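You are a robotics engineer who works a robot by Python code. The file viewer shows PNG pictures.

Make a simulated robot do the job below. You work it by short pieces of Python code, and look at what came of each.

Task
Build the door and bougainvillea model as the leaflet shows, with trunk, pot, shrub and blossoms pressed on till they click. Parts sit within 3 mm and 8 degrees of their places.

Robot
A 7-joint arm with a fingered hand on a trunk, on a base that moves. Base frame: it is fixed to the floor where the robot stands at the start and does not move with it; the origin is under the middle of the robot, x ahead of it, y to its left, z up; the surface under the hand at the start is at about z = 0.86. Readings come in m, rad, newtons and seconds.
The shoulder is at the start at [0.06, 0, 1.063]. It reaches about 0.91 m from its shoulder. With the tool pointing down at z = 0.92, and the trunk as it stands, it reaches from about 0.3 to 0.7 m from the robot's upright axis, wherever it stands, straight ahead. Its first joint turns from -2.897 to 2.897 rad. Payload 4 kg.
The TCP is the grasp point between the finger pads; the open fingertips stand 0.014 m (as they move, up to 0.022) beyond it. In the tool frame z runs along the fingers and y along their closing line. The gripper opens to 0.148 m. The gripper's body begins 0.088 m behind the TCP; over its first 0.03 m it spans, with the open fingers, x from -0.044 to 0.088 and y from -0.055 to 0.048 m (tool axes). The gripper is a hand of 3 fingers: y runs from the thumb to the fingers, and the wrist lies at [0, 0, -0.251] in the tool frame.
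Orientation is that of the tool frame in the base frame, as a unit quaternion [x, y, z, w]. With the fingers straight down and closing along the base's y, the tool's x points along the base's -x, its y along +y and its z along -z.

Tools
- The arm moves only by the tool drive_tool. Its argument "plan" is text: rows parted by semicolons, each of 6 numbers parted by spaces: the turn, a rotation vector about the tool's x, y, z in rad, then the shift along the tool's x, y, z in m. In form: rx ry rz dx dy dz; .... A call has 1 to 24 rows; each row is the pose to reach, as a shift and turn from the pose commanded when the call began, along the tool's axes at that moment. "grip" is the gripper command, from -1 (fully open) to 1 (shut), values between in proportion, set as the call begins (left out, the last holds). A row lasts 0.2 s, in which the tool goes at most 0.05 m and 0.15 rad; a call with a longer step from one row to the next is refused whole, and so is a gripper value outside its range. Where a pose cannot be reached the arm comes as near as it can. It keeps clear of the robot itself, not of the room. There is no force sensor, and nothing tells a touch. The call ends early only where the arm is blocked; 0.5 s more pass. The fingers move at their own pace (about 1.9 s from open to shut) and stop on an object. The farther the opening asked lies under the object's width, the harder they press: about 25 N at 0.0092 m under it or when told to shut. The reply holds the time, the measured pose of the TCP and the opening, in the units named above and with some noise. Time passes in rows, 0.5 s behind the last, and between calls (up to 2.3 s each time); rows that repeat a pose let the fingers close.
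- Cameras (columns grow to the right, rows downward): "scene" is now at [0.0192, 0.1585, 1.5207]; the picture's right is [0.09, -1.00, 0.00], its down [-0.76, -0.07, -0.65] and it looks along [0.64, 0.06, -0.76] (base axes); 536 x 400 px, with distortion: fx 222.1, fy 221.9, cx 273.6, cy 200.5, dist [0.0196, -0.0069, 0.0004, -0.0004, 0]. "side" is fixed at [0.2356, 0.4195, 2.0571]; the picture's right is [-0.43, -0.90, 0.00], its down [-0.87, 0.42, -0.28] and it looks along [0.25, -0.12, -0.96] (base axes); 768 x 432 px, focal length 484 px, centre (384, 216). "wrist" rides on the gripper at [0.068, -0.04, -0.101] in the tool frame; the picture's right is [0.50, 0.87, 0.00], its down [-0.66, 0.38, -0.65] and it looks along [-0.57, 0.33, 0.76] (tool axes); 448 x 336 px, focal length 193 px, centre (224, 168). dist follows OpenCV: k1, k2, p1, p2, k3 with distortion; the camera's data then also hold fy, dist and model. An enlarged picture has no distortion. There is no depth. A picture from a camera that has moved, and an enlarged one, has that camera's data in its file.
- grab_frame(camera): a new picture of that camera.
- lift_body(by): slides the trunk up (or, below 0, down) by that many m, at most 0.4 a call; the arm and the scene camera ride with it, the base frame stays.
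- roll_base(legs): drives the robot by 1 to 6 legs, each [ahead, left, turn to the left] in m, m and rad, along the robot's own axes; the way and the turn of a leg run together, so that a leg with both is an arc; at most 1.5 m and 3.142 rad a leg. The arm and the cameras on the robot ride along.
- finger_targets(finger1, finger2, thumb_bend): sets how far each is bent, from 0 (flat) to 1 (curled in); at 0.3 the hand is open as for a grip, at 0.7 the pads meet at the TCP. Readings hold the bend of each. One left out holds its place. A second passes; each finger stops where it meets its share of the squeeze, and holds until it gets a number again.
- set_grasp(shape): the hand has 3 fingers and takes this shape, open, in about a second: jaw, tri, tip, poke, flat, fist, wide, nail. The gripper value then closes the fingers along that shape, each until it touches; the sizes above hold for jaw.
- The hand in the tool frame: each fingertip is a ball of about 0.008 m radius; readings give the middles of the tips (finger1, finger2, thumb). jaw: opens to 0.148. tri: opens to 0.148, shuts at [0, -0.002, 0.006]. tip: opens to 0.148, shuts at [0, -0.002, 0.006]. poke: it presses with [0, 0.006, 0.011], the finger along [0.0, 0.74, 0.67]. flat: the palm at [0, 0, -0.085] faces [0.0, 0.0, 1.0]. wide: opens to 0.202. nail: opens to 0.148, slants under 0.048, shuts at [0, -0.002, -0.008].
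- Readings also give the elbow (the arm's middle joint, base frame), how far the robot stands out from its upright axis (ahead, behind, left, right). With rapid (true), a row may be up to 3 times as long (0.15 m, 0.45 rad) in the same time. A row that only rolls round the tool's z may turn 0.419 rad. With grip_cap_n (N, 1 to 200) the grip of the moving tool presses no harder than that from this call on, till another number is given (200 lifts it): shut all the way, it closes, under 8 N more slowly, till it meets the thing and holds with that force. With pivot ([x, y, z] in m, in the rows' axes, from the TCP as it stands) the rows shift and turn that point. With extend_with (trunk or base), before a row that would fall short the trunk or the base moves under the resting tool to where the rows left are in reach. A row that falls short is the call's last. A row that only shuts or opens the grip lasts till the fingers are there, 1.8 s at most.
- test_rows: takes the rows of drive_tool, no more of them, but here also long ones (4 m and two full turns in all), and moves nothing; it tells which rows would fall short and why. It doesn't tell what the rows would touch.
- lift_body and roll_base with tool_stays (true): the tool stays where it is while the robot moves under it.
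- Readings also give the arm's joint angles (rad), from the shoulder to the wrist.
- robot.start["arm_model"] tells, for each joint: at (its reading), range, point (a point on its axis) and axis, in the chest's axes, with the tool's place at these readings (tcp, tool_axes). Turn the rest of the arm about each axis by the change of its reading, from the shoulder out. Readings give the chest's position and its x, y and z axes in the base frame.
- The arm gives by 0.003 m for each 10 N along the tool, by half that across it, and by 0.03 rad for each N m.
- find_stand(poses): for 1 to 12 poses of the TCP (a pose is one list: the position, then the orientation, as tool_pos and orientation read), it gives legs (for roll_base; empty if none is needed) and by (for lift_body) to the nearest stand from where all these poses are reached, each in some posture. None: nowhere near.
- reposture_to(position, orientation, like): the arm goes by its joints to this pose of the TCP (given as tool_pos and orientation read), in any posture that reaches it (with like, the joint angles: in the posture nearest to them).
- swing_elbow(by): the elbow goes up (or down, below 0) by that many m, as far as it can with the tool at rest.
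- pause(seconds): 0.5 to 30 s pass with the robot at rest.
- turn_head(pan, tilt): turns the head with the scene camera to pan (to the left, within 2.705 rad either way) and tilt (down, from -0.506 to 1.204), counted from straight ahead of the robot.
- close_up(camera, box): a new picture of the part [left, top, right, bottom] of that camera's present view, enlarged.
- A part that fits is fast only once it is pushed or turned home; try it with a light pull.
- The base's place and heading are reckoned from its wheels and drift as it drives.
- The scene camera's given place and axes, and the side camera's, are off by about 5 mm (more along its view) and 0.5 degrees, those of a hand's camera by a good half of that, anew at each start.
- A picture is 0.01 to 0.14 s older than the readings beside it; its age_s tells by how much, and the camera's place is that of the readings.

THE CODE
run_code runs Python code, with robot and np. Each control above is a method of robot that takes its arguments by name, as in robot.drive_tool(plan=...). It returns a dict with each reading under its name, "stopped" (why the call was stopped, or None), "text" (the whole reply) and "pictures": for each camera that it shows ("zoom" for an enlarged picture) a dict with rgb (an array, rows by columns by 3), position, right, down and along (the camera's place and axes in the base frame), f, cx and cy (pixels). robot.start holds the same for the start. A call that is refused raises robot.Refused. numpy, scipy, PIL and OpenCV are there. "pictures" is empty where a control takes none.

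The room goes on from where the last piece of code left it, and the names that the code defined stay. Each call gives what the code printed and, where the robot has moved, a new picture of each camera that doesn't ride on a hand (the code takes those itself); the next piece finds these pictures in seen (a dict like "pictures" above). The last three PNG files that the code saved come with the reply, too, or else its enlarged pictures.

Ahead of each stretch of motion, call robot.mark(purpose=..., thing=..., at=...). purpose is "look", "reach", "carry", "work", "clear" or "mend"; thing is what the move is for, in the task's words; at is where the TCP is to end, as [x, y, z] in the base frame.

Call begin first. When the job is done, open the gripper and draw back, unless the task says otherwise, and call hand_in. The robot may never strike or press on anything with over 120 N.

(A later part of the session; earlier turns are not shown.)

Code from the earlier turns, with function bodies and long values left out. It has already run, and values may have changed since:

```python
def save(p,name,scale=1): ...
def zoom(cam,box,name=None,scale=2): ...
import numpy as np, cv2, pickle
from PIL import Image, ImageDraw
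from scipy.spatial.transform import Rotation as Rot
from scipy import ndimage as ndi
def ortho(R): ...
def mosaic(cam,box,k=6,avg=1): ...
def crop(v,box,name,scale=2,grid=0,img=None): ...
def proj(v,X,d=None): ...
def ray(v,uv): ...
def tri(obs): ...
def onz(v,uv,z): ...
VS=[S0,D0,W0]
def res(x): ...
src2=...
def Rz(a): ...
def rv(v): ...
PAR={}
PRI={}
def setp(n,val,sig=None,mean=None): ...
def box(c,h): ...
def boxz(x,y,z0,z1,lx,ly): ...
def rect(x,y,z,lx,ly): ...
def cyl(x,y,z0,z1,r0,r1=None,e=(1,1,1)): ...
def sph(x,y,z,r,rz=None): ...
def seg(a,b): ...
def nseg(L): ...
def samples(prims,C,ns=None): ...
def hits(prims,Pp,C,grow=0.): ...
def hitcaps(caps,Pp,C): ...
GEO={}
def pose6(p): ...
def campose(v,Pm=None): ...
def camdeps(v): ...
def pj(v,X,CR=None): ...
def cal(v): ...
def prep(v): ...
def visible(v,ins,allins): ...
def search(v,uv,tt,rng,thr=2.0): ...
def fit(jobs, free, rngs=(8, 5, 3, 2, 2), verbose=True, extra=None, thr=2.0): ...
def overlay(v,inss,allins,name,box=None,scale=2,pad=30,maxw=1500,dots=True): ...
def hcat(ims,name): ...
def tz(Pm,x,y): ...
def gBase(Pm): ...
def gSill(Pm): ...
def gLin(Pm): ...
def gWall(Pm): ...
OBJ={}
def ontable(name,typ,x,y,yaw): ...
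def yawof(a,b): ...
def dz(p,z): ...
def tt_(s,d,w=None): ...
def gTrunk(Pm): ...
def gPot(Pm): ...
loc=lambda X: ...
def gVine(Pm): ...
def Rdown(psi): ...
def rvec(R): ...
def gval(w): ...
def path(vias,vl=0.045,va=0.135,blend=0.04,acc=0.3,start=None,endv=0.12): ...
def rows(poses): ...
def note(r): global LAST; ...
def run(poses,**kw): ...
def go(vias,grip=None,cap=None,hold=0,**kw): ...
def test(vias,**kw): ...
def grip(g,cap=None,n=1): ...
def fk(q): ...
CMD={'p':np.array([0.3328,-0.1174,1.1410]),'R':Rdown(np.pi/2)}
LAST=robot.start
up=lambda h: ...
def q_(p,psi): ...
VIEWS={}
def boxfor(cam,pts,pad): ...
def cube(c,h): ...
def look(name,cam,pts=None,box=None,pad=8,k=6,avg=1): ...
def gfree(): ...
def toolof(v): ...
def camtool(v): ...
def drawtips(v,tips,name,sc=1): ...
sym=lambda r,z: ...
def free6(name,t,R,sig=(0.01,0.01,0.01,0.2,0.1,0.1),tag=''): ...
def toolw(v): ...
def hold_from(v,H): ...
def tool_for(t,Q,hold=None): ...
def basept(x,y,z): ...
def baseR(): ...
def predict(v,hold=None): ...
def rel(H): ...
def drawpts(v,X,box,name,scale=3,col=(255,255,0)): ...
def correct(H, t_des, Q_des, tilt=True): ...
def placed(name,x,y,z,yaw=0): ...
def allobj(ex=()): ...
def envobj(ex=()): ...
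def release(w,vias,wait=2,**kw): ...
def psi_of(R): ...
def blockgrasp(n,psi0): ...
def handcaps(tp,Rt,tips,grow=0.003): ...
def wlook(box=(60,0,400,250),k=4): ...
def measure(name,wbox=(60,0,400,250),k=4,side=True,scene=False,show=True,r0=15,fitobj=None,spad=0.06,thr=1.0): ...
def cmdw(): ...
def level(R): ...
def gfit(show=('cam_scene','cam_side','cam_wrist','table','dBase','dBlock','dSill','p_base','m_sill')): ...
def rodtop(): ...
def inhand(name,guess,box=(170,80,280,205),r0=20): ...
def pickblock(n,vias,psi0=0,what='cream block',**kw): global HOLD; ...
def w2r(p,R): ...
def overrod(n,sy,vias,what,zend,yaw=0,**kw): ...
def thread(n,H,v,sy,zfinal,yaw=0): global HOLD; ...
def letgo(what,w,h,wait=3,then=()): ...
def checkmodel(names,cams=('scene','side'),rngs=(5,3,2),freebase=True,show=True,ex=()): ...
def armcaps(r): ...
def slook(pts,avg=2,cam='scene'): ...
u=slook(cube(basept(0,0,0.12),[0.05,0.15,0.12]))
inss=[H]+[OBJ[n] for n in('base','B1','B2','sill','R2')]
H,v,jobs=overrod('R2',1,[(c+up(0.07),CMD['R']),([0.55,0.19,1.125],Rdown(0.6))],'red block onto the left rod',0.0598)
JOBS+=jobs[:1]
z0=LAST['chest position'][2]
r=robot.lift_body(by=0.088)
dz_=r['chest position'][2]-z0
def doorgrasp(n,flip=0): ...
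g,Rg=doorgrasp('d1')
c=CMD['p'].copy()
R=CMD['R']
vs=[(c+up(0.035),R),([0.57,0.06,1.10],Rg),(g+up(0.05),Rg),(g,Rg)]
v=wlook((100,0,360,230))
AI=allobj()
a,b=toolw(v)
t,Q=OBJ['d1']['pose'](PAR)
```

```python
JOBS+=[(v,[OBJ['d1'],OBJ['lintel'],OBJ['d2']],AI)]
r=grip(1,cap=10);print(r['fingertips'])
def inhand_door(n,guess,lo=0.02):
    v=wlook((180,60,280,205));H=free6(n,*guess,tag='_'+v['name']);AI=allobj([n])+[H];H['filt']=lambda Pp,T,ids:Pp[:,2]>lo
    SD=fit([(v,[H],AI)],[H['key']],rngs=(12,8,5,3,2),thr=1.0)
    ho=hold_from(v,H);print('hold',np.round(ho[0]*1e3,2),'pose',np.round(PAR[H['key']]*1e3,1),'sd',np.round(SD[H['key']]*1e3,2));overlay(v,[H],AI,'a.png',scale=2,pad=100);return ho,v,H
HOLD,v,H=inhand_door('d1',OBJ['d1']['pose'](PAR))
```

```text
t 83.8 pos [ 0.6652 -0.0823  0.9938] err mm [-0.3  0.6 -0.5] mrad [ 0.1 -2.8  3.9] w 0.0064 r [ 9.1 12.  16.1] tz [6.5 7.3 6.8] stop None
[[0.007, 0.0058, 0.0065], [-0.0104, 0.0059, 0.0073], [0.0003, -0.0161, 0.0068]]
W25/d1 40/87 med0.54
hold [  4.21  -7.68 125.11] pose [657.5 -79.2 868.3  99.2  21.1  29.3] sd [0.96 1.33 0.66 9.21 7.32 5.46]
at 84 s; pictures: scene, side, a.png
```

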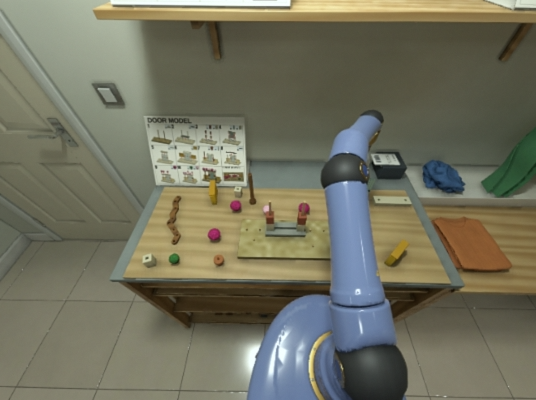

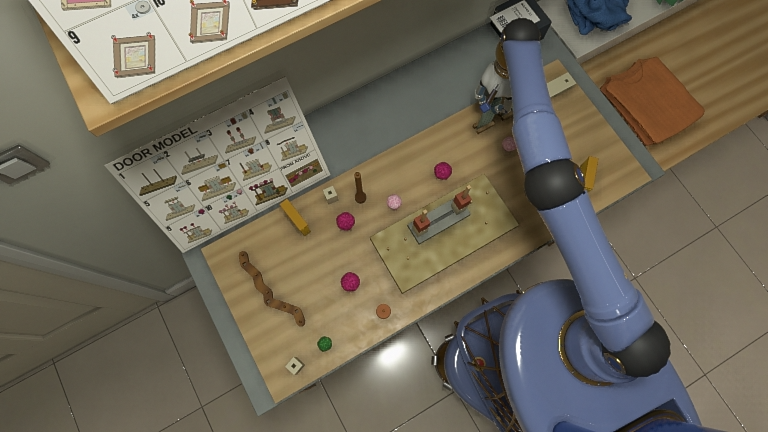

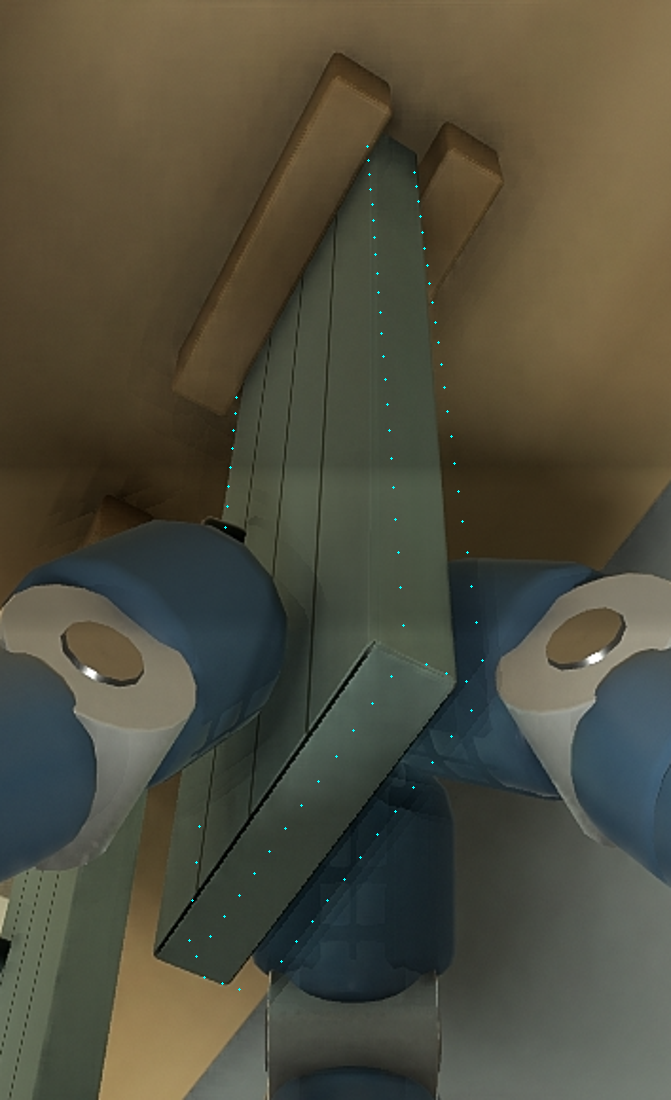

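```python
def coarse(v,H,AI,sig,centre=None,N=1500,iters=5,seed=0,blur=(3,2.5,2,1.5,1.2),cap=3.0):
    rng=np.random.default_rng(seed);C,R=campose(v);t,Q=H['pose'](PAR)
    ok,uv,tt,ns,ids=visible(v,H,AI);Pp=samples(GEO[H['type']][0](PAR),(C-t)@Q,ns)[0][ok];nn=np.c_[-tt[ok,1],tt[ok,0]]
    c=t+Q@np.array(centre if centre is not None else Pp.mean(0));Pw=Pp@Q.T+t-c
    sig=np.array(sig,float);pop=np.zeros((1,6));s=sig.copy()
    for it in range(iters):
        im=v['rgb'].astype(np.float32);g=cv2.GaussianBlur(im,(0,0),1.0)
        gx=cv2.Sobel(g,cv2.CV_32F,1,0)/8;gy=cv2.Sobel(g,cv2.CV_32F,0,1)/8
        maps=[]
        for a in np.arange(12)*np.pi/12:
            m=np.minimum(np.linalg.norm(gx*np.cos(a)+gy*np.sin(a),axis=2),cap)**0.7-0.6*np.minimum(np.linalg.norm(-gx*np.sin(a)+gy*np.cos(a),axis=2),cap)**0.7
            maps.append(cv2.GaussianBlur(m,(0,0),blur[min(it,len(blur)-1)]))
        maps=np.array(maps);ai=np.round(np.arctan2(nn[:,1],nn[:,0])/(np.pi/12)).astype(int)%12
        X=np.r_[pop,pop[rng.integers(len(pop),size=N*(4 if it==0 else 1))]+rng.normal(size=(N*(4 if it==0 else 1),6))*s]
        W=np.einsum('nij,pj->npi',Rot.from_rotvec(X[:,3:]).as_matrix(),Pw)+c+X[:,None,:3]
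        p=np.round(pj(v,W,(C,R))).astype(int);h,w=im.shape[:2]
        sc=maps[ai[None,:],np.clip(p[...,1],0,h-1),np.clip(p[...,0],0,w-1)].mean(1)-0.004*((X/np.maximum(sig,1e-9))**2).sum(1)
        o=np.argsort(-sc)[:25];pop=X[o];s=s*0.45
    x=pop[0];Qn=rv(x[3:]);t2=c+Qn@(t-c)+x[:3];Q2=Qn@Q
    zz=Q2[:,2];ax=np.cross([0,0,1.],zz);ang=np.arcsin(np.clip(np.linalg.norm(ax),0,1));ax=ax/max(np.linalg.norm(ax),1e-12)*ang;Y=rv(ax).T@Q2
    yaw=np.arctan2(Y[1,0],Y[0,0]);y0=PAR[H['key']][3];yaw=y0+(yaw-y0+np.pi)%(2*np.pi)-np.pi
    PAR[H['key']][:]=np.r_[t2,yaw,ax[:2]];return sc[o[0]]
H=free6('d1',*OBJ['d1']['pose'](PAR),tag='_'+v['name']);AI=allobj(['d1'])+[H];H['filt']=lambda Pp,T,ids:Pp[:,2]>0.02
print(coarse(v,H,AI,[0.002,0.001,0.0007,0.008,0.02,0.03],centre=[0,0,0.12]))
SD=fit([(v,[H],AI)],[H['key']],rngs=(4,3,2),thr=1.0)
HOLD=hold_from(v,H);print('hold',np.round(HOLD[0]*1e3,2),'pose',np.round(PAR[H['key']]*1e3,1),'sd',np.round(SD[H['key']]*1e3,2),'at tips',HOLD[0]+HOLD[1]@[0,0,0.121]);overlay(v,[H],AI,'a.png',scale=2,pad=100);
```

```text
1.1176815613220936
W25/d1 63/87 med0.28
hold [  0.    -4.14 125.02] pose [661.4 -83.1 868.4  70.8  -3.8 -19.6] sd [0.54 0.82 0.55 4.5  5.53 3.76] at tips [ 0.0005 -0.0061  0.004 ]
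at 84 s; pictures: a.png
```

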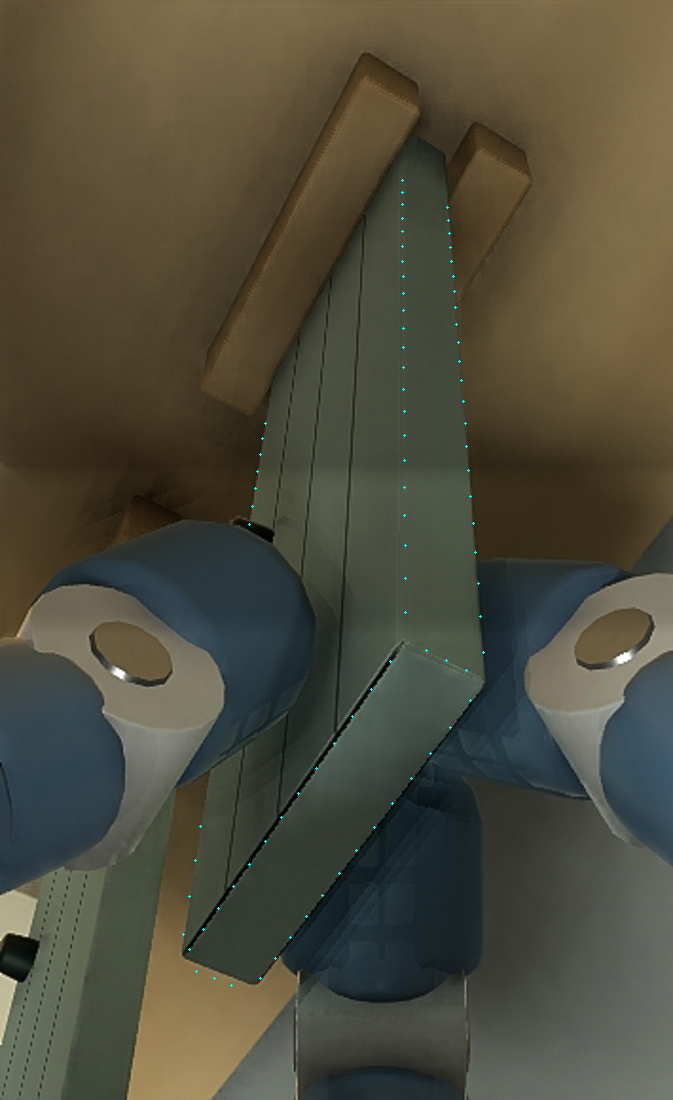

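```python
r=robot.pause(seconds=0.5);note(r);print(r['fingertips'],r['bend'])
z=zoom('wrist',[185,115,260,171],'a.png',2.5)
```

```text
t 84.3 pos [ 0.6651 -0.0825  0.9935] err mm [-0.4  0.4 -0.8] mrad [-1.4 -1.5  3.9] w 0.0059 r [ 7.7  7.5 13.9] tz [6.6 5.4 6.1] stop None
[[0.006, 0.0049, 0.0066], [-0.0055, 0.0051, 0.0054], [0.0, -0.0139, 0.0061]] [0.7, 0.7, 0.68]
at 84 s; pictures: scene, side, a.png
```

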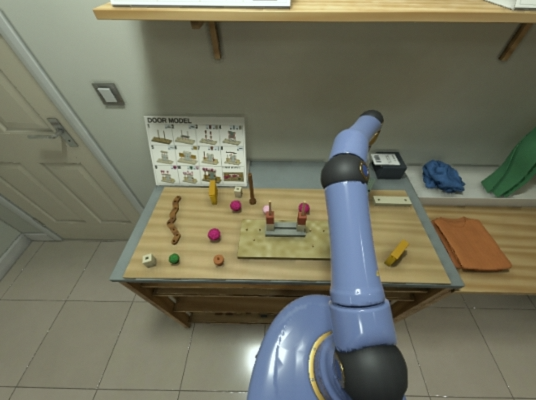

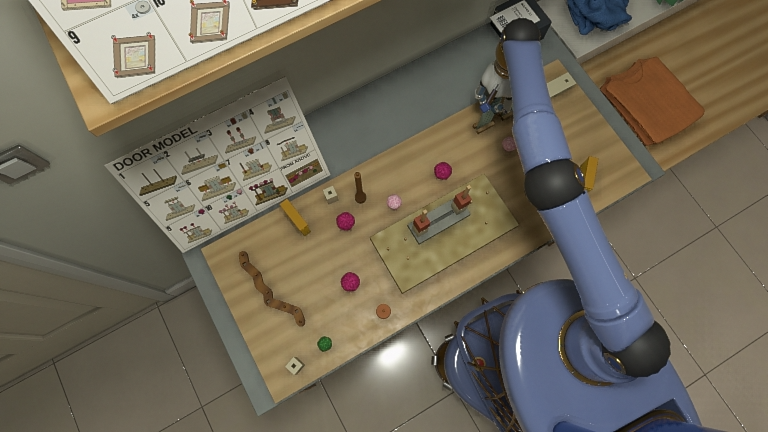

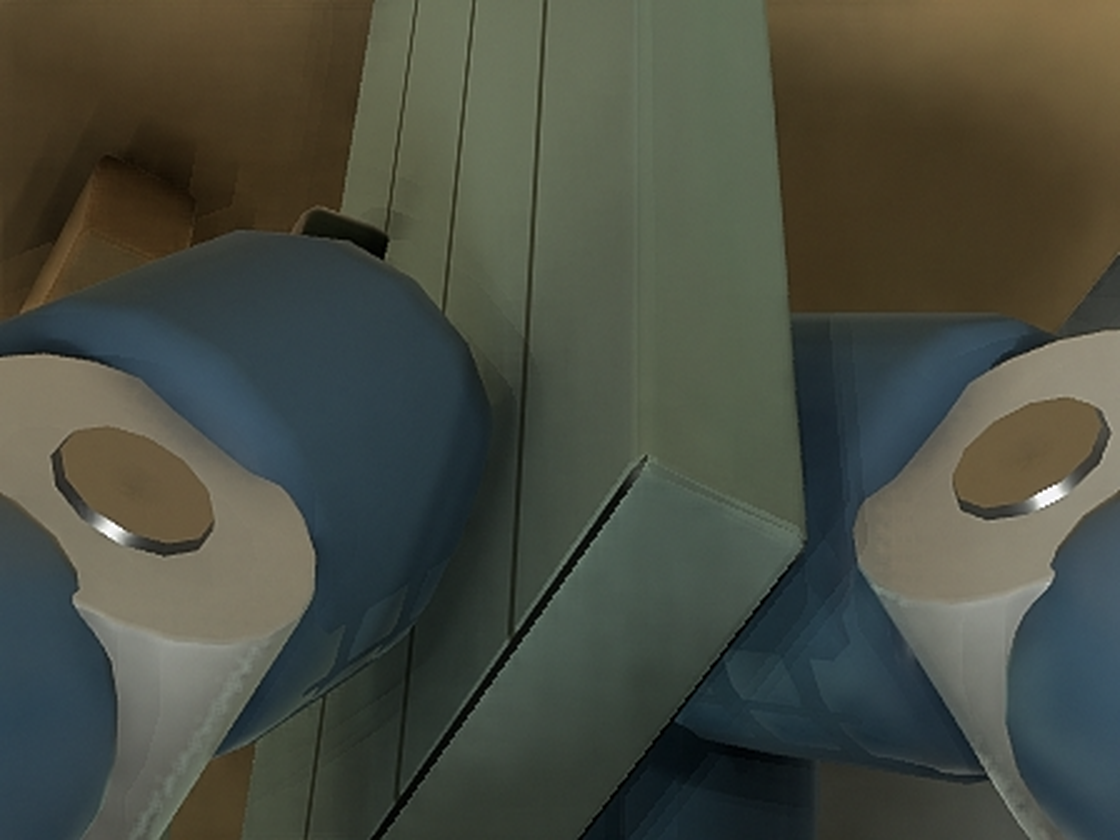

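```python
_search0=search
def search_r(v,uv,tt,rng,thr=2.0):
    g=prep(v);nn=np.c_[-tt[:,1],tt[:,0]];s=np.arange(-rng-3,rng+3.01,0.5);al=np.array([-2.,-1,0,1,2])
    X=uv[:,None,None,:]+s[None,:,None,None]*nn[:,None,None,:]+al[None,None,:,None]*tt[:,None,None,:]
    pr=sum(ndi.map_coordinates(c,[X[...,1],X[...,0]],order=1,mode='nearest').mean(2) for c in g)/3
    G=np.minimum(pr[:,8:],pr[:,:-8])-pr[:,4:-4];G2=(pr[:,8:]+pr[:,:-8])/2-pr[:,4:-4];s=s[4:-4]
    pk=(G2[:,1:-1]>=G2[:,:-2])&(G2[:,1:-1]>G2[:,2:])&(G[:,1:-1]>0);sc=np.where(pk,np.sqrt(np.abs(G[:,1:-1]))*np.exp(-0.5*(s[1:-1]/(0.8*rng))**2),0)
    j=sc.argmax(1)+1;i=np.arange(len(uv));a,b,c=G2[i,j-1],G2[i,j],G2[i,j+1];off=s[j]+0.25*(a-c)/np.minimum(a-2*b+c,-1e-6)
    return (sc.max(1)>0)&(G[i,j]>1.5)&(np.abs(off)<=rng),uv+off[:,None]*nn,nn,np.clip(G[i,j]/6,0.2,1)
exec(src2[src2.index('def fit('):src2.index('def overlay(')].replace("g,q,nn,w=search(v,","g,q,nn,w=(search_r if ins.get('ridge') else search)(v,"))
setp('dLines',[0.01,0.0001],[0.002,0.0002])
def gLines(Pm):
    T,W,Hh=Pm['dDoor'];a,e=Pm['dLines']
    return [seg((sx*(T/2+e),y,0.002),(sx*(T/2+e),y,Hh-0.002)) for sx in(-1,1) for y in(-a,0,a)]
GEO['lines']=(gLines,['dDoor','dLines'])
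def lines(o): return dict(o,type='lines',ridge=True,name=o['name']+'L')
v24=VIEWS['W24'];AI=allobj();L1=lines(OBJ['d1']);L2=lines(OBJ['d2'])
OBJ['d1']['grow']=-0.0002
J=[(u,[OBJ['d1'],OBJ['d2'],L1,L2],JOBS[0][2]) for u in VS]+[(v24,[OBJ['d1'],OBJ['d2'],OBJ['lintel'],L1,L2],AI)]
SD=fit(J,['dLines','dDoor','p_d1','p_d2','own_W24'],rngs=(4,3,2),thr=1.0);print(PAR['dLines']*1e3,PAR['dDoor']*1e3,PAR['own_W24']*1e3)
def inhand_door(n,guess,lo=0.02):
    v=wlook((180,60,280,205));H=free6(n,*guess,tag='_'+v['name']);AI=allobj([n])+[H];H['filt']=lambda Pp,T,ids:Pp[:,2]>lo
    coarse(v,H,AI,[0.0015,0.001,0.0007,0.008,0.02,0.03],centre=[0,0,0.12])
    SD=fit([(v,[H,lines(H)],AI)],[H['key']],rngs=(5,4,3,2),thr=1.0)
    ho=hold_from(v,H);print('hold',np.round(ho[0]*1e3,2),'pose',np.round(PAR[H['key']]*1e3,1),'sd',np.round(SD[H['key']]*1e3,2));overlay(v,[H,lines(H)],AI,'a.png',scale=2,pad=100);return ho,v,H
HOLD,v,H=inhand_door('d1',OBJ['d1']['pose'](PAR));print(PAR['p_d1'])
```

```text
S0/d1 90/92 med0.25; S0/d2 88/92 med0.29; S0/d1L 61/63 med0.05; S0/d2L 61/63 med0.07; D0/d1 87/92 med0.33; D0/d2 82/92 med0.46; D0/d1L 61/63 med0.11; D0/d2L 61/63 med0.07; W0/d1 76/92 med0.20; W0/d2 56/61 med0.56; W0/d1L 61/63 med0.04; W0/d2L 53/55 med0.07; W24/d1 66/92 med0.30; W24/d2 52/71 med0.34; W24/lintel 127/128 med0.16; W24/d1L 62/63 med0.08; W24/d2L 60/62 med0.12
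[9.9346 0.4658] [  7.1852  40.1582 136.1408] [ 0.7098  0.3552 -0.0849 -0.0447  0.2916  1.9464]
W26/d1 65/86 med0.25; W26/d1L 50/51 med0.08
hold [ -0.29  -2.73 125.84] pose [662.6 -83.5 867.3  69.1   2.1 -20.1] sd [0.35 0.61 0.45 3.45 4.65 2.93]
[ 0.6625 -0.0833  0.0728]
at 84 s; pictures: a.png
```

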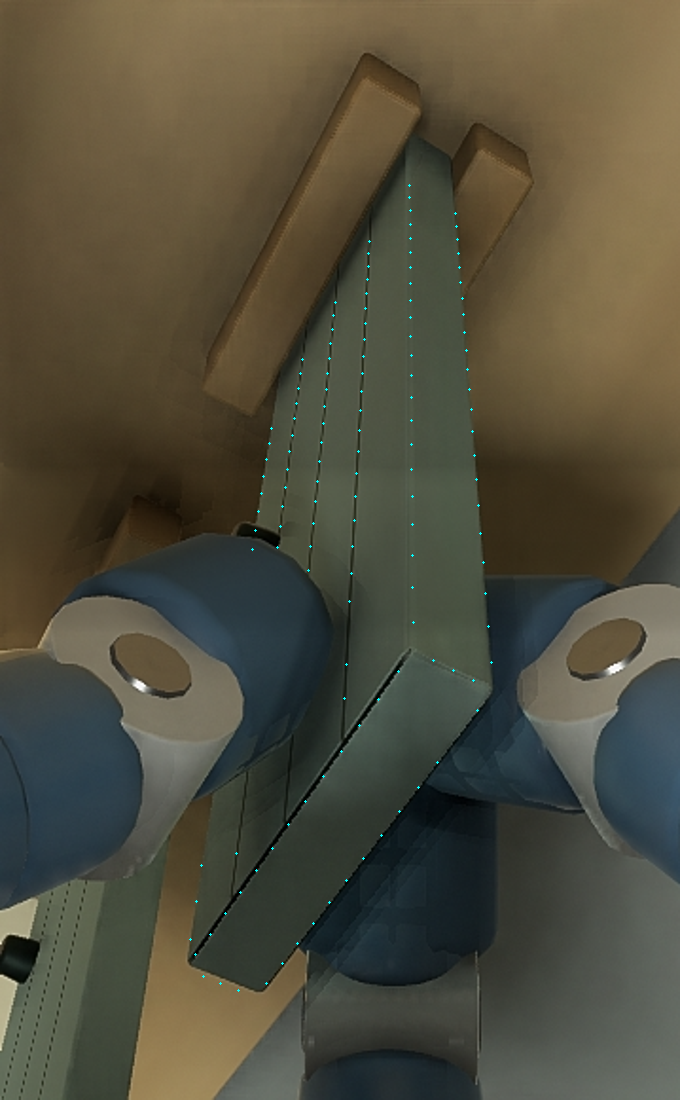

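```python
s2=src2[src2.index('def samples('):src2.index('def hits(')]
s2=s2.replace("a=c.copy();a[o[0]]+=s1*h[o[0]];a[o[1]]+=s2*h[o[1]];b=a.copy()",
"""a=c.copy();a[o[0]]+=s1*h[o[0]];a[o[1]]+=s2*h[o[1]]
                        if len(p)>3:
                            e1=(C[o[0]]-a[o[0]])*s1;e2=(C[o[1]]-a[o[1]])*s2
                            if e1*e2<0: LL=np.hypot(e1,e2);n1,n2=abs(e2)/LL,abs(e1)/LL
                            else: n1=n2=0.7071
                            a[o[0]]-=s1*p[3]*(1-n1);a[o[1]]-=s2*p[3]*(1-n2)
                        b=a.copy()""")
exec(s2)
s3=src2[src2.index('def hits('):src2.index('def hitcaps(')].replace("h=p[2]+grow\n","h=p[2]+grow-(0.3*p[3] if len(p)>3 else 0)*1.6\n")
exec(s3)
setp('bev',[0.0006,0.0005,0.0004,0.0004,0.0004,0.0005,0.0005,0.001],0.0004)
G0=dict(GEO)
def withbev(typ,ii):
    f,d=G0[typ]
    def g(Pm):
        o=f(Pm)
        for j,i in enumerate(ii): o[j]=o[j]+(max(Pm['bev'][i],0.)+0*Pm['bev'][i] if False else Pm['bev'][i],)
        return o
    GEO[typ]=(g,d+['bev'])
withbev('base',[0,1,1]);withbev('block',[2]);withbev('sill',[3]);withbev('lintel',[4]);withbev('door',[5]);withbev('wall',[6,7])
JOBS[-1]=J[-1];JOBS+=[(u,[L1,L2],JOBS[0][2]) for u in VS]
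for _ in range(2): SD=gfit(show=())
for k in ('cam_wrist','table','bev','dBase','dBlock','dSill','dDoor','dLines','dLin','dWall','dPeg','p_base','p_d1','p_d2','m_sill','m_B1','m_B2'): print(k,PAR[k]*1e3,np.round(SD[k]*1e3,2))
H['filt']=lambda Pp,T,ids:Pp[:,2]>0.02;AI=allobj(['d1'])+[H]
SD=fit([(v,[H,lines(H)],AI)],[H['key']],rngs=(5,4,3,2),thr=1.0);HOLD=hold_from(v,H);print(HOLD[0],PAR[H['key']]*1e3);overlay(v,[H,lines(H)],AI,'a.png',scale=2,pad=100);
```

```text
cam_wrist [-0.5067 -2.3923 -3.8624  4.9077  1.908  -0.573 ] [0.46 1.38 1.6  0.51 0.93 1.04]
table [866.1972   0.       0.    ] [2.09 6.   6.  ]
bev [ 0.4397  0.7297  0.189  -0.005   0.1522  0.6708  0.2844  0.3294] [0.22 0.16 0.1  0.09 0.18 0.24 0.22 0.21]
dBase [ 21.8087 110.0086  48.6259 339.3372   7.8346 174.0542 112.0069] [0.1  0.15 0.1  0.42 0.08 0.25 0.14]
dBlock [27.8024 42.4641  8.9852] [0.06 0.08 0.05]
dSill [ 55.7046 149.7868  15.4133   8.9978  81.458    9.0483  -0.0075] [0.09 0.19 0.1  0.03 0.13 0.04 0.02]
dDoor [  7.4806  40.4783 136.3076] [0.13 0.14 0.19]
dLines [9.9288 0.3531] [0.04 0.07]
dLin [ 39.8411 149.9443  19.57     9.0196] [0.12 0.24 0.11 0.1 ]
dWall [20.154  86.0786 63.859  23.2751  5.5118 86.2044] [0.1  0.24 0.18 0.09 0.19 0.24]
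dPeg [  96.0478  146.1141  -44.1344  115.0461  -64.9917 -100.0789    2.9091   10.9303] [0.12 0.18 0.09 0.16 0.1  0.14 0.02 0.1 ]
p_base [474.0838 153.6908  74.389 ] [0.47 0.46 1.25]
p_d1 [662.4831 -83.2999  71.7393] [0.46 0.46 2.35]
p_d2 [ 668.3802 -163.0948   69.721 ] [0.49 0.49 2.4 ]
m_sill [-0.2406 -0.3414  0.2055  2.0644 -0.37    1.9357] [0.05 0.05 0.16 0.58 1.93 2.54]
m_B1 [  0.2541 -56.3582  16.0636  11.4378   0.3115  -1.0392] [0.09 0.1  0.21 3.78 2.55 2.55]
m_B2 [ 0.1425 56.1599 16.1172 11.0341 -0.1    -1.347 ] [0.08 0.11 0.17 3.24 2.23 2.24]
W26/d1 71/85 med0.30; W26/d1L 51/52 med0.09
[-0.0006 -0.0025  0.1254] [662.8399 -83.7588 867.7132  69.5174  -2.9801 -22.6483]
at 84 s; pictures: a.png
```

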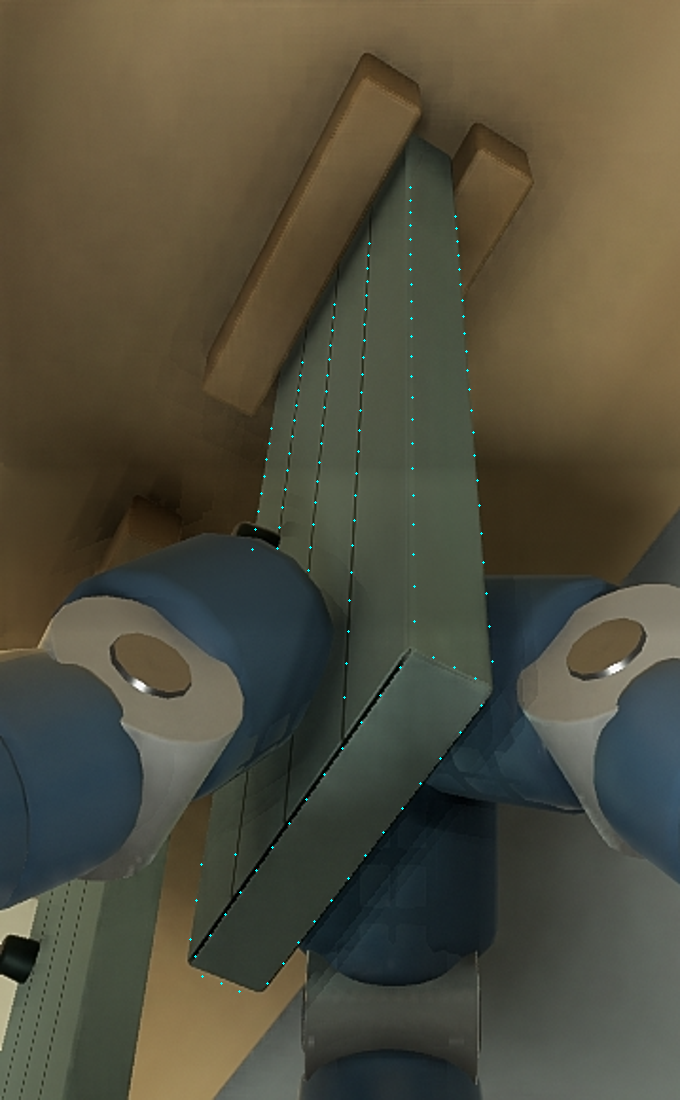

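```python
B=baseR();Rb=Rdown(PAR['p_base'][2]);ht=np.array([0,-0.004,0.126])
def door_tcp(x,y,z): return basept(x,y,z)-Rb@ht+[0,0,0.001]
c=CMD['p'].copy()
vs=[(c+up(0.035),CMD['R']),([0.60,0.04,1.085],Rb),(door_tcp(0.065,0.008,0.078),Rb),(door_tcp(0,0.008,0.078),Rb),(door_tcp(0,0.013,0.05),Rb),(door_tcp(0,0.015,0.026),Rb)]
test(vs)
robot.mark(purpose='carry',thing='door leaf into the slot of the sill',at=[float(x) for x in door_tcp(0,0.02,0.008)])
ps_=path(vs,blend=0.02,vl=0.03,acc=0.2);print(len(ps_))
r=run(ps_);print(r['fingertips'])
def measure_door(n,scene=False,r0=(0.002,0.002,0.0007,0.015,0.03,0.02)):
    v=wlook((110,0,340,220));H=free6(n,*predict(v),tag='_'+v['name']);AI=allobj([n])+[H];env=envobj([n])
    fit([(v,env,AI)],[v['own']],rngs=(8,5,3),verbose=False,thr=1.0)
    H=free6(n,*predict(v),tag='_'+v['name']);AI=allobj([n])+[H]
    coarse(v,H,AI,r0,centre=[0,0,0.12])
    jobs=[(v,env+[H,lines(H)],AI)];fr=[v['own'],H['key']]
    SD=fit(jobs,fr,rngs=(4,3,2),thr=1.0,verbose=not scene)
    if scene:
        print('wrist only',*rel(H))
        u=slook(cube(basept(0,0,0.08),[0.04,0.12,0.09]));fit([(u,env,AI)],[u['own']],rngs=(4,3,2),verbose=False);jobs.append((u,env+[H,lines(H)],AI));fr.append(u['own'])
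        SD=fit(jobs,fr,rngs=(4,3,2),thr=1.0);overlay(u,[H,lines(H)],AI,'b.png',scale=4,pad=60)
    print('own',np.round(PAR[v['own']]*1e3,2),'| rel',*rel(H),'sd',np.round(SD[H['key']]*1e3,2));print('hold',np.round(hold_from(v,H)[0]*1e3,2))
    overlay(v,[H,lines(H),OBJ['sill']],AI,'a.png',scale=2,pad=20)
    return H,v,jobs
H,v,jobs=measure_door('d1')
```

```text
every row is in reach
fingertips at the last pose, as now bent (base frame): [[0.482, 0.176, 1.035], [0.483, 0.164, 1.036], [0.463, 0.168, 1.035]]
19
t 88.6 pos [0.4767 0.1684 1.04  ] err mm [-0.3 -0.5 -1. ] mrad [-1.4 -1.5 -2.2] w 0.0055 r [ 7.7  7.5 13.9] tz [6.6 5.4 6.1] stop None
[[0.006, 0.0049, 0.0066], [-0.0055, 0.0051, 0.0054], [0.0, -0.0139, 0.0061]]
W27/base 114/139 med0.34; W27/sill 137/145 med0.18; W27/B1 28/34 med0.47; W27/R1 6/8 med0.27; W27/B2 58/78 med0.70; W27/R2 42/98 med0.90; W27/d1 58/88 med0.22; W27/d1L 54/57 med0.08
own [-0.57 -0.02  0.3   0.25  1.   -0.42] | rel [ 4.63 15.33 26.26] [  6.2 -52.5   4. ] sd [0.17 0.36 0.5  3.03 2.34 1.32]
hold [  0.6    1.16 125.76]
at 89 s; pictures: scene, side, a.png
```

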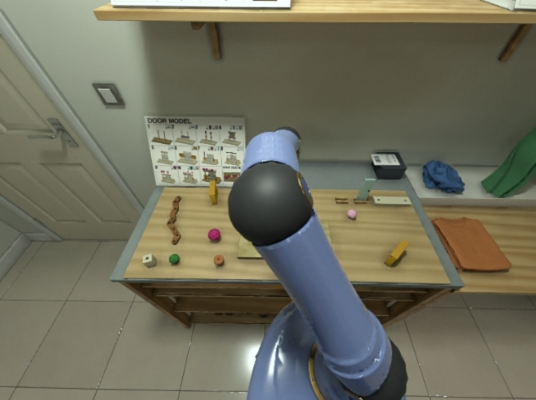

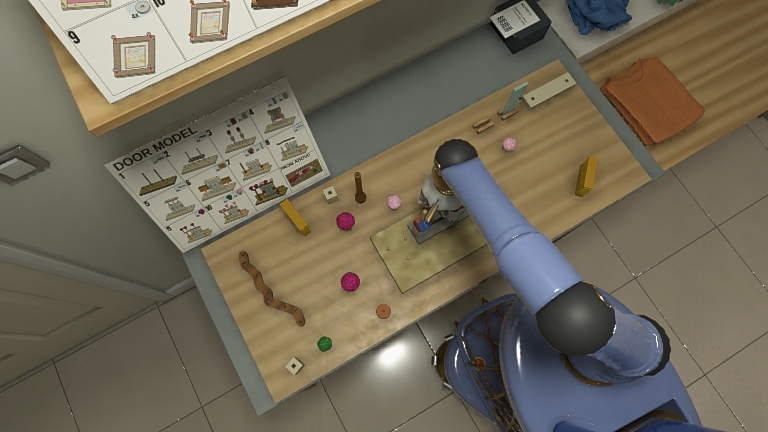

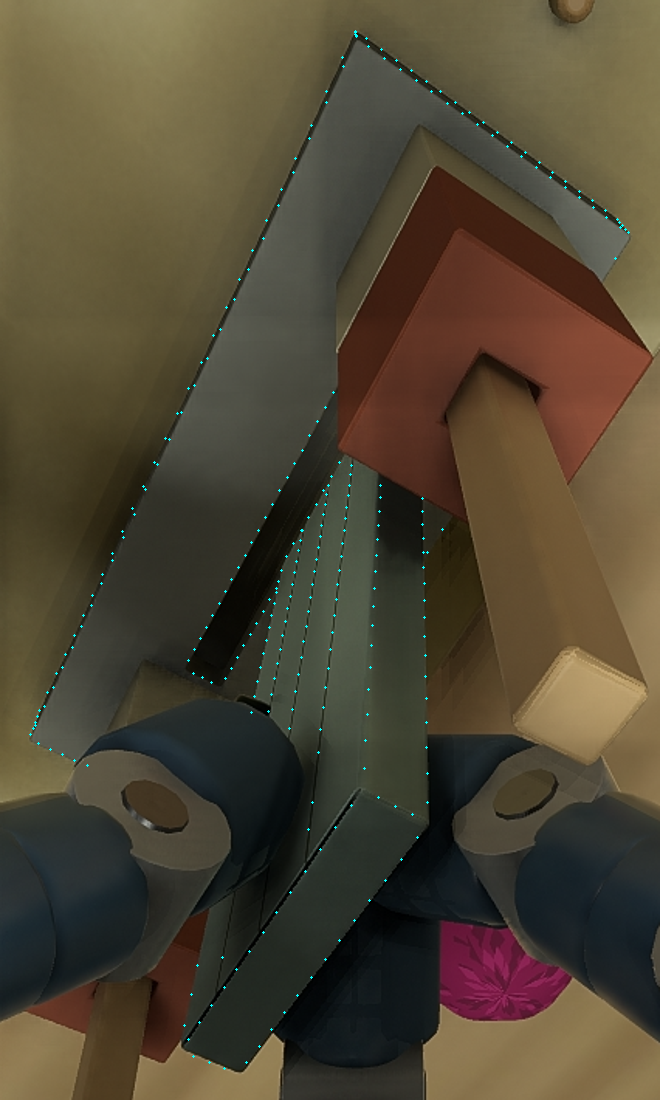

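```python
def doorfilt(lo):
    return lambda Pp,T,ids:(Pp[:,2]>lo)&~((Pp[:,2]>0.13)&(np.abs(T[:,1])>0.9))
def gLines(Pm):
    T,W,Hh=Pm['dDoor'];a,e=Pm['dLines']
    return [seg((sx*(T/2+e),y,0.002),(sx*(T/2+e),y,Hh-0.002)) for sx in(-1,1) for y in(-a,0,a)]
d1t=[o for o in JOBS[0][1] if o['name']=='d1'][0];d2t=OBJ['d2']
D1f=free6('d1',*d1t['pose'](PAR),sig=(0.01,0.01,1e-7,0.1,1e-7,0.02),tag='_t');D2f=free6('d2',*d2t['pose'](PAR),sig=(0.01,0.01,1e-7,0.1,1e-7,0.02),tag='_t')
for o in(D1f,D2f): o['filt']=doorfilt(0.02)
AI0=[o for o in JOBS[0][2] if o['name'] not in('d1','d2')]+[D1f,D2f]
H26=dict(H,key='h_d1_W26',deps=['h_d1_W26'],pose=lambda Pm:pose6(Pm['h_d1_W26']),filt=doorfilt(0.02));H['filt']=doorfilt(-1)
AI=allobj(['d1'])+[H];env=envobj(['d1'])
J=[(u,[D1f,D2f,lines(D1f),lines(D2f)],AI0) for u in VS]+[(v24,[D1f,D2f,lines(D1f),lines(D2f),OBJ['lintel']],AI0),(VIEWS['W26'],[H26,lines(H26)],[H26]),(v,env+[H,lines(H)],AI)]
PRI['dLines'][0][1]=0;PRI['dLines'][1][1]=0.0001
SD=fit(J,['dDoor','dLines','bev',D1f['key'],D2f['key'],'own_W24','h_d1_W26',H['key'],v['own'],'m_R1','m_R2'][:2]+[D1f['key'],D2f['key'],'own_W24','h_d1_W26',H['key'],v['own'],'m_R1','m_R2'],rngs=(5,4,3,2,2),thr=1.0)
for k in['dDoor','dLines',D1f['key'],D2f['key'],'h_d1_W26','m_R1','m_R2']: print(k,PAR[k]*1e3,np.round(SD[k]*1e3,2))
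print(rel(H),hold_from(v,H)[0],hold_from(VIEWS['W26'],H26)[0])
overlay(v,[H,lines(H),OBJ['R2']],AI,'a.png',scale=2.4,pad=20);
```

```text
S0/d1 72/72 med0.17; S0/d2 69/72 med0.40; S0/d1L 67/69 med0.07; S0/d2L 67/69 med0.09; D0/d1 55/72 med0.39; D0/d2 63/72 med0.45; D0/d1L 67/69 med0.09; D0/d2L 67/69 med0.05; W0/d1 59/72 med0.80; W0/d2 46/59 med0.59; W0/d1L 67/69 med0.09; W0/d2L 59/61 med0.09; W24/d1 69/72 med0.15; W24/d2 66/67 med0.11; W24/d1L 68/69 med0.11; W24/d2L 60/68 med0.09; W24/lintel 128/128 med0.13; W26/d1 57/61 med0.13; W26/d1L 51/52 med0.07; W27/base 113/139 med0.34; W27/sill 137/145 med0.18; W27/B1 27/34 med0.45; W27/R1 7/8 med0.16; W27/B2 60/78 med0.60; W27/R2 86/98 med0.41; W27/d1 63/64 med0.14; W27/d1L 56/58 med0.05
dDoor [  8.0028  40.0446 135.6392] [0.05 0.09 0.19]
dLines [9.9973 0.0551] [0.03 0.03]
h_d1_t [662.4288 -83.26   866.1972  80.0767   0.      -0.1329] [0.1  0.04 0.   2.31 0.   1.01]
h_d2_t [ 668.3625 -163.0537  866.1972   78.8153    0.       -0.3932] [0.09 0.04 0.   1.94 0.   1.01]
h_d1_W26 [662.7282 -83.6021 867.7356  75.5593  -0.9452 -21.389 ] [0.38 0.64 0.44 4.3  4.03 2.54]
m_R1 [  0.3224 -55.9558  59.77   -10.801    0.0323   0.5303] [ 0.35  0.73  0.69 22.11  4.97  4.87]
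m_R2 [ 0.3194 56.3831 59.6345  7.7535 -0.6179 -2.366 ] [0.09 0.08 0.42 3.81 1.88 2.1 ]
(array([ 4.76, 14.92, 26.75]), array([  2.5, -54.1,   9.6])) [0.0002 0.0013 0.1252] [-0.0004 -0.0026  0.1254]
at 89 s; pictures: a.png
```

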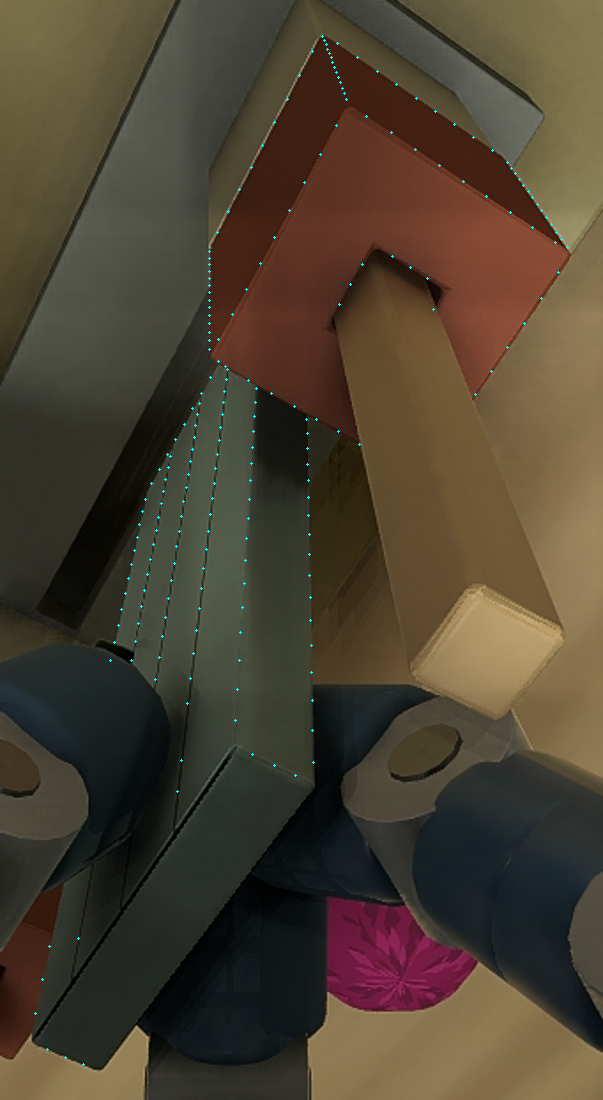

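```python
sv=PRI['bev'][1].copy();PRI['bev'][1][:]=1e-7;PRI['bev'][1][5]=0.001;PRI['bev'][0][:]=PAR['bev']
SD=fit(J,['dDoor','dLines','bev',D1f['key'],D2f['key'],'own_W24','h_d1_W26',H['key'],v['own'],'m_R1','m_R2'],rngs=(3,2,2),thr=1.0,verbose=False);PRI['bev'][1][:]=sv
print(PAR['dDoor']*1e3,PAR['bev']*1e3,rel(H),hold_from(v,H)[0])
HOLD=hold_from(v,H)
ms=PAR['m_sill'];sillT=ms[2]+PAR['dSill'][2];print(sillT)
def slotpt(y,z): return basept(ms[0]-ms[3]*y,ms[1]+y,z)
p2,R2=correct(H,slotpt(0.0202,sillT+0.0025),baseR()@Rz(ms[3]))
r=go([(p2+up(0.003),R2),(p2,R2)],vl=0.004,va=0.02,blend=0.002,acc=0.5,endv=0.5);print(r['fingertips'])
exec(src2[src2.index('def hcat('):])
_f6=free6
def free6(name,*a,**k):
    o=_f6(name,*a,**k)
    if o['type']=='door': o['filt']=doorfilt(-1)
    return o
H,v,jobs=measure_door('d1',r0=(0.0005,0.0005,0.0005,0.005,0.01,0.01))
```

```text
[  8.0278  40.0617 135.6447] [ 0.4397  0.7297  0.189  -0.005   0.1522  0.72    0.2844  0.3294] (array([ 4.77, 14.92, 26.76]), array([  2.4, -54.1,   9.6])) [0.0002 0.0013 0.1252]
0.01561874965895174
t 89.8 pos [0.4774 0.1746 1.0315] err mm [-0.9  0.3 -0.7] mrad [ 0.4 -1.6  4. ] w 0.0055 r [ 7.5  7.5 13.9] tz [4.8 5.4 6.1] stop None
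[[0.0062, 0.0043, 0.0048], [-0.0055, 0.0051, 0.0054], [0.0, -0.0139, 0.0061]]
W28/base 109/142 med0.28; W28/sill 124/127 med0.30; W28/B1 7/12 med0.60; W28/R1 22/25 med0.37; W28/B2 70/78 med0.59; W28/R2 92/98 med0.42; W28/d1 49/51 med0.10; W28/d1L 46/49 med0.04
own [-0.05 -0.67  0.79  0.06  0.97  0.3 ] | rel [-0.09 19.32 18.09] [-2.2  1.   9.3] sd [0.2  0.48 0.37 3.1  2.9  1.35]
hold [  0.12   1.48 125.05]
at 90 s; pictures: scene, side, a.png
```

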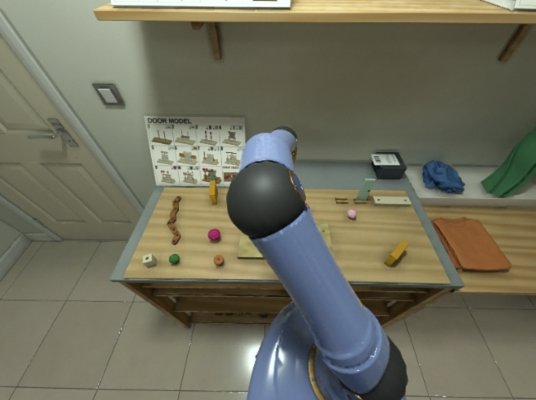

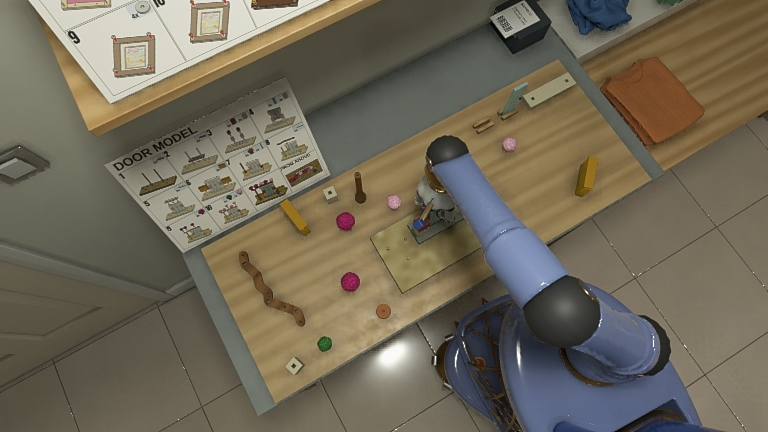

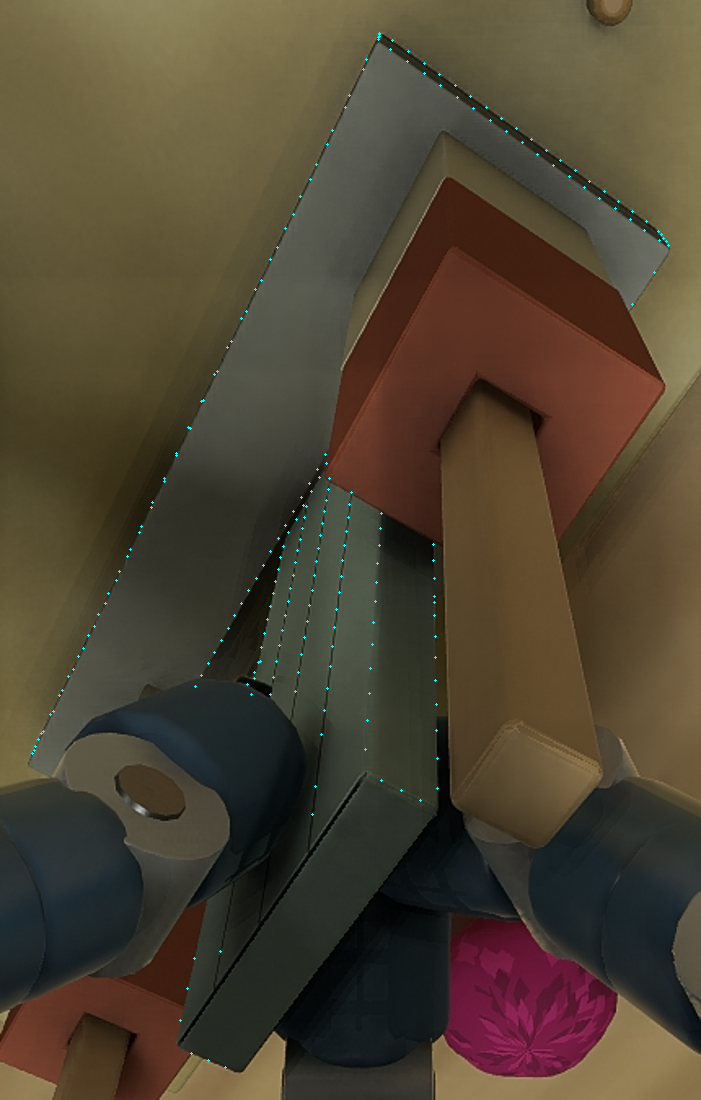

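```python
HOLD=hold_from(v,H)
t,_=rel(H);p2=CMD['p']+baseR()@[-0.00015,0,0];R2=Rz(-0.006)@CMD['R']
r=go([(p2-up(0.001),R2),(p2-up(0.007),R2)],vl=0.003,blend=0.001,acc=0.5,endv=0.5);print(r['fingertips'])
H,v,jobs=measure_door('d1',r0=(0.0005,0.0005,0.001,0.005,0.01,0.01))
```

```text
t 90.9 pos [0.4781 0.1753 1.0288] err mm [-0.1  1.   3.6] mrad [-1.3 -0.3  2.9] w 0.0059 r [ 7.5  7.5 13.9] tz [4.8 5.4 6.1] stop None
[[0.0062, 0.0043, 0.0048], [-0.0055, 0.0051, 0.0054], [0.0, -0.0139, 0.0061]]
W29/base 108/140 med0.32; W29/sill 122/124 med0.27; W29/B1 7/9 med0.34; W29/R1 23/26 med0.40; W29/B2 66/78 med0.55; W29/R2 92/98 med0.43; W29/d1 44/46 med0.16; W29/d1L 44/47 med0.05
own [ 0.52 -0.74 -0.16 -1.    0.7   0.52] | rel [ 0.23 20.68 17.85] [ 0.  -0.7  3.8] sd [0.23 0.54 0.42 3.46 3.72 1.64]
hold [  1.11   1.19 122.86]
at 91 s; pictures: scene, side, a.png
```

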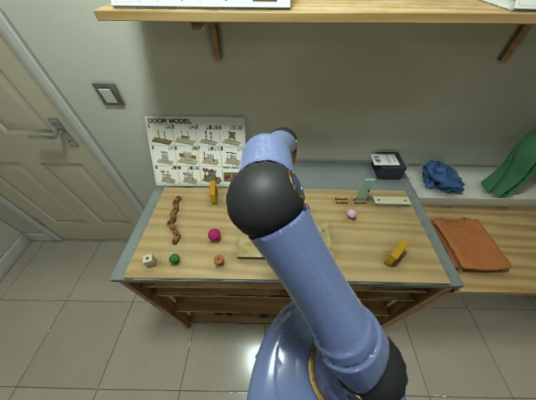

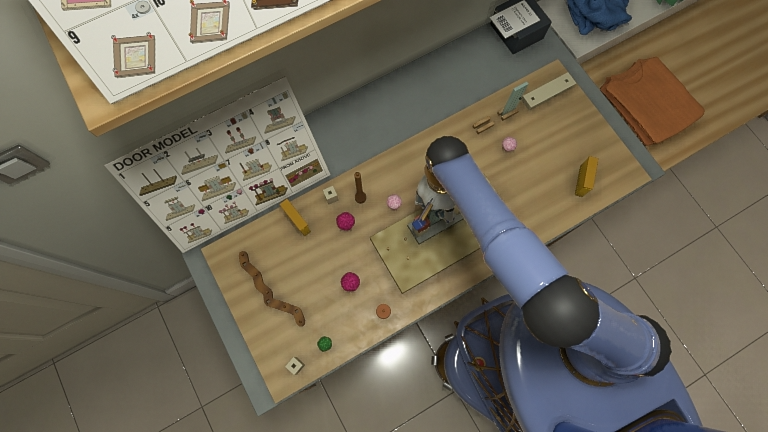

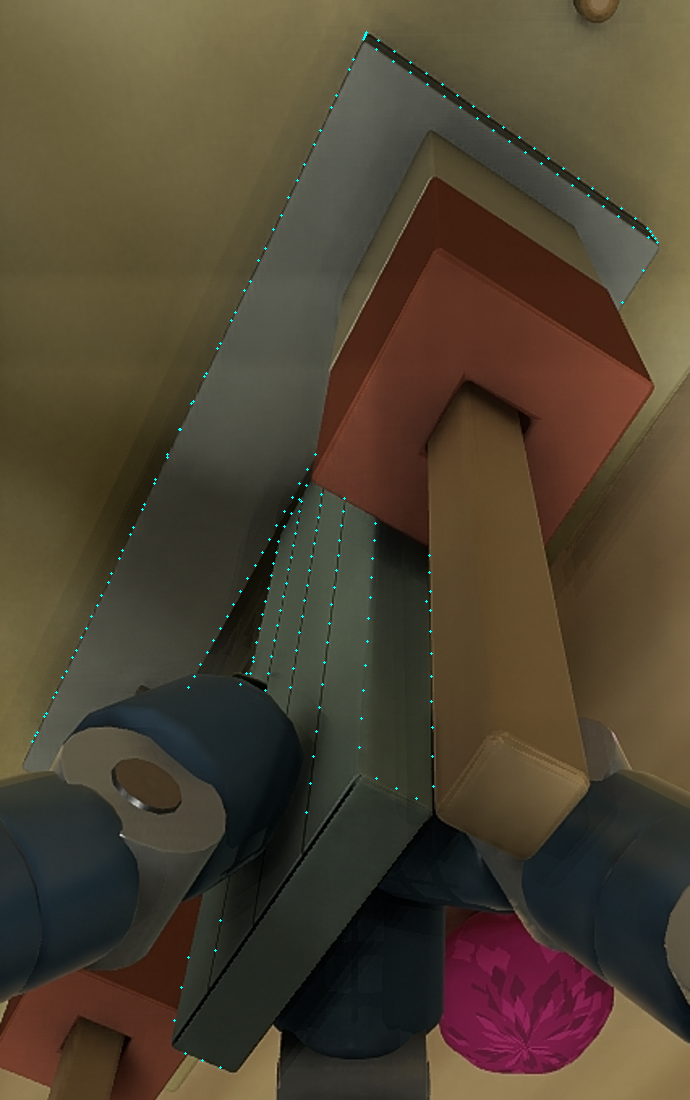

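```python
v28=VIEWS['W28']
c=pj(v,slotpt(0.0,sillT));cx=(c[0]-v['cx'])*193/v['f']+224;cy=(c[1]-v['cy'])*193/v['f']+168
u=look('Z1','wrist',box=[cx-37,cy-32,cx+37,cy+23],k=6,avg=6);u['own']=v['own'];u['pivot']=v['pivot']
def enh(u,g=0.6): return (255*(np.clip(u['rgb']/110.,0,1))**g).astype(np.uint8)
im=crop(u,[0,0,u['rgb'].shape[1],u['rgb'].shape[0]],'a.png',3,grid=50,img=enh(u))
d=ImageDraw.Draw(im)
for xx,col in((-0.0045,(255,255,0)),(0.0045,(255,255,0))):
    for x,y in (pj(u,np.array([slotpt(y,sillT)+baseR()@[xx,0,0] for y in np.arange(-0.04,0.041,0.005)]))+.5)*3-.5: d.ellipse([x-1.5,y-1.5,x+1.5,y+1.5],fill=col)
im.save('b.png')
z=zoom('side',[400,180,464,240],'c.png',2)
```

```text
at 91 s; pictures: a.png, b.png, c.png
```

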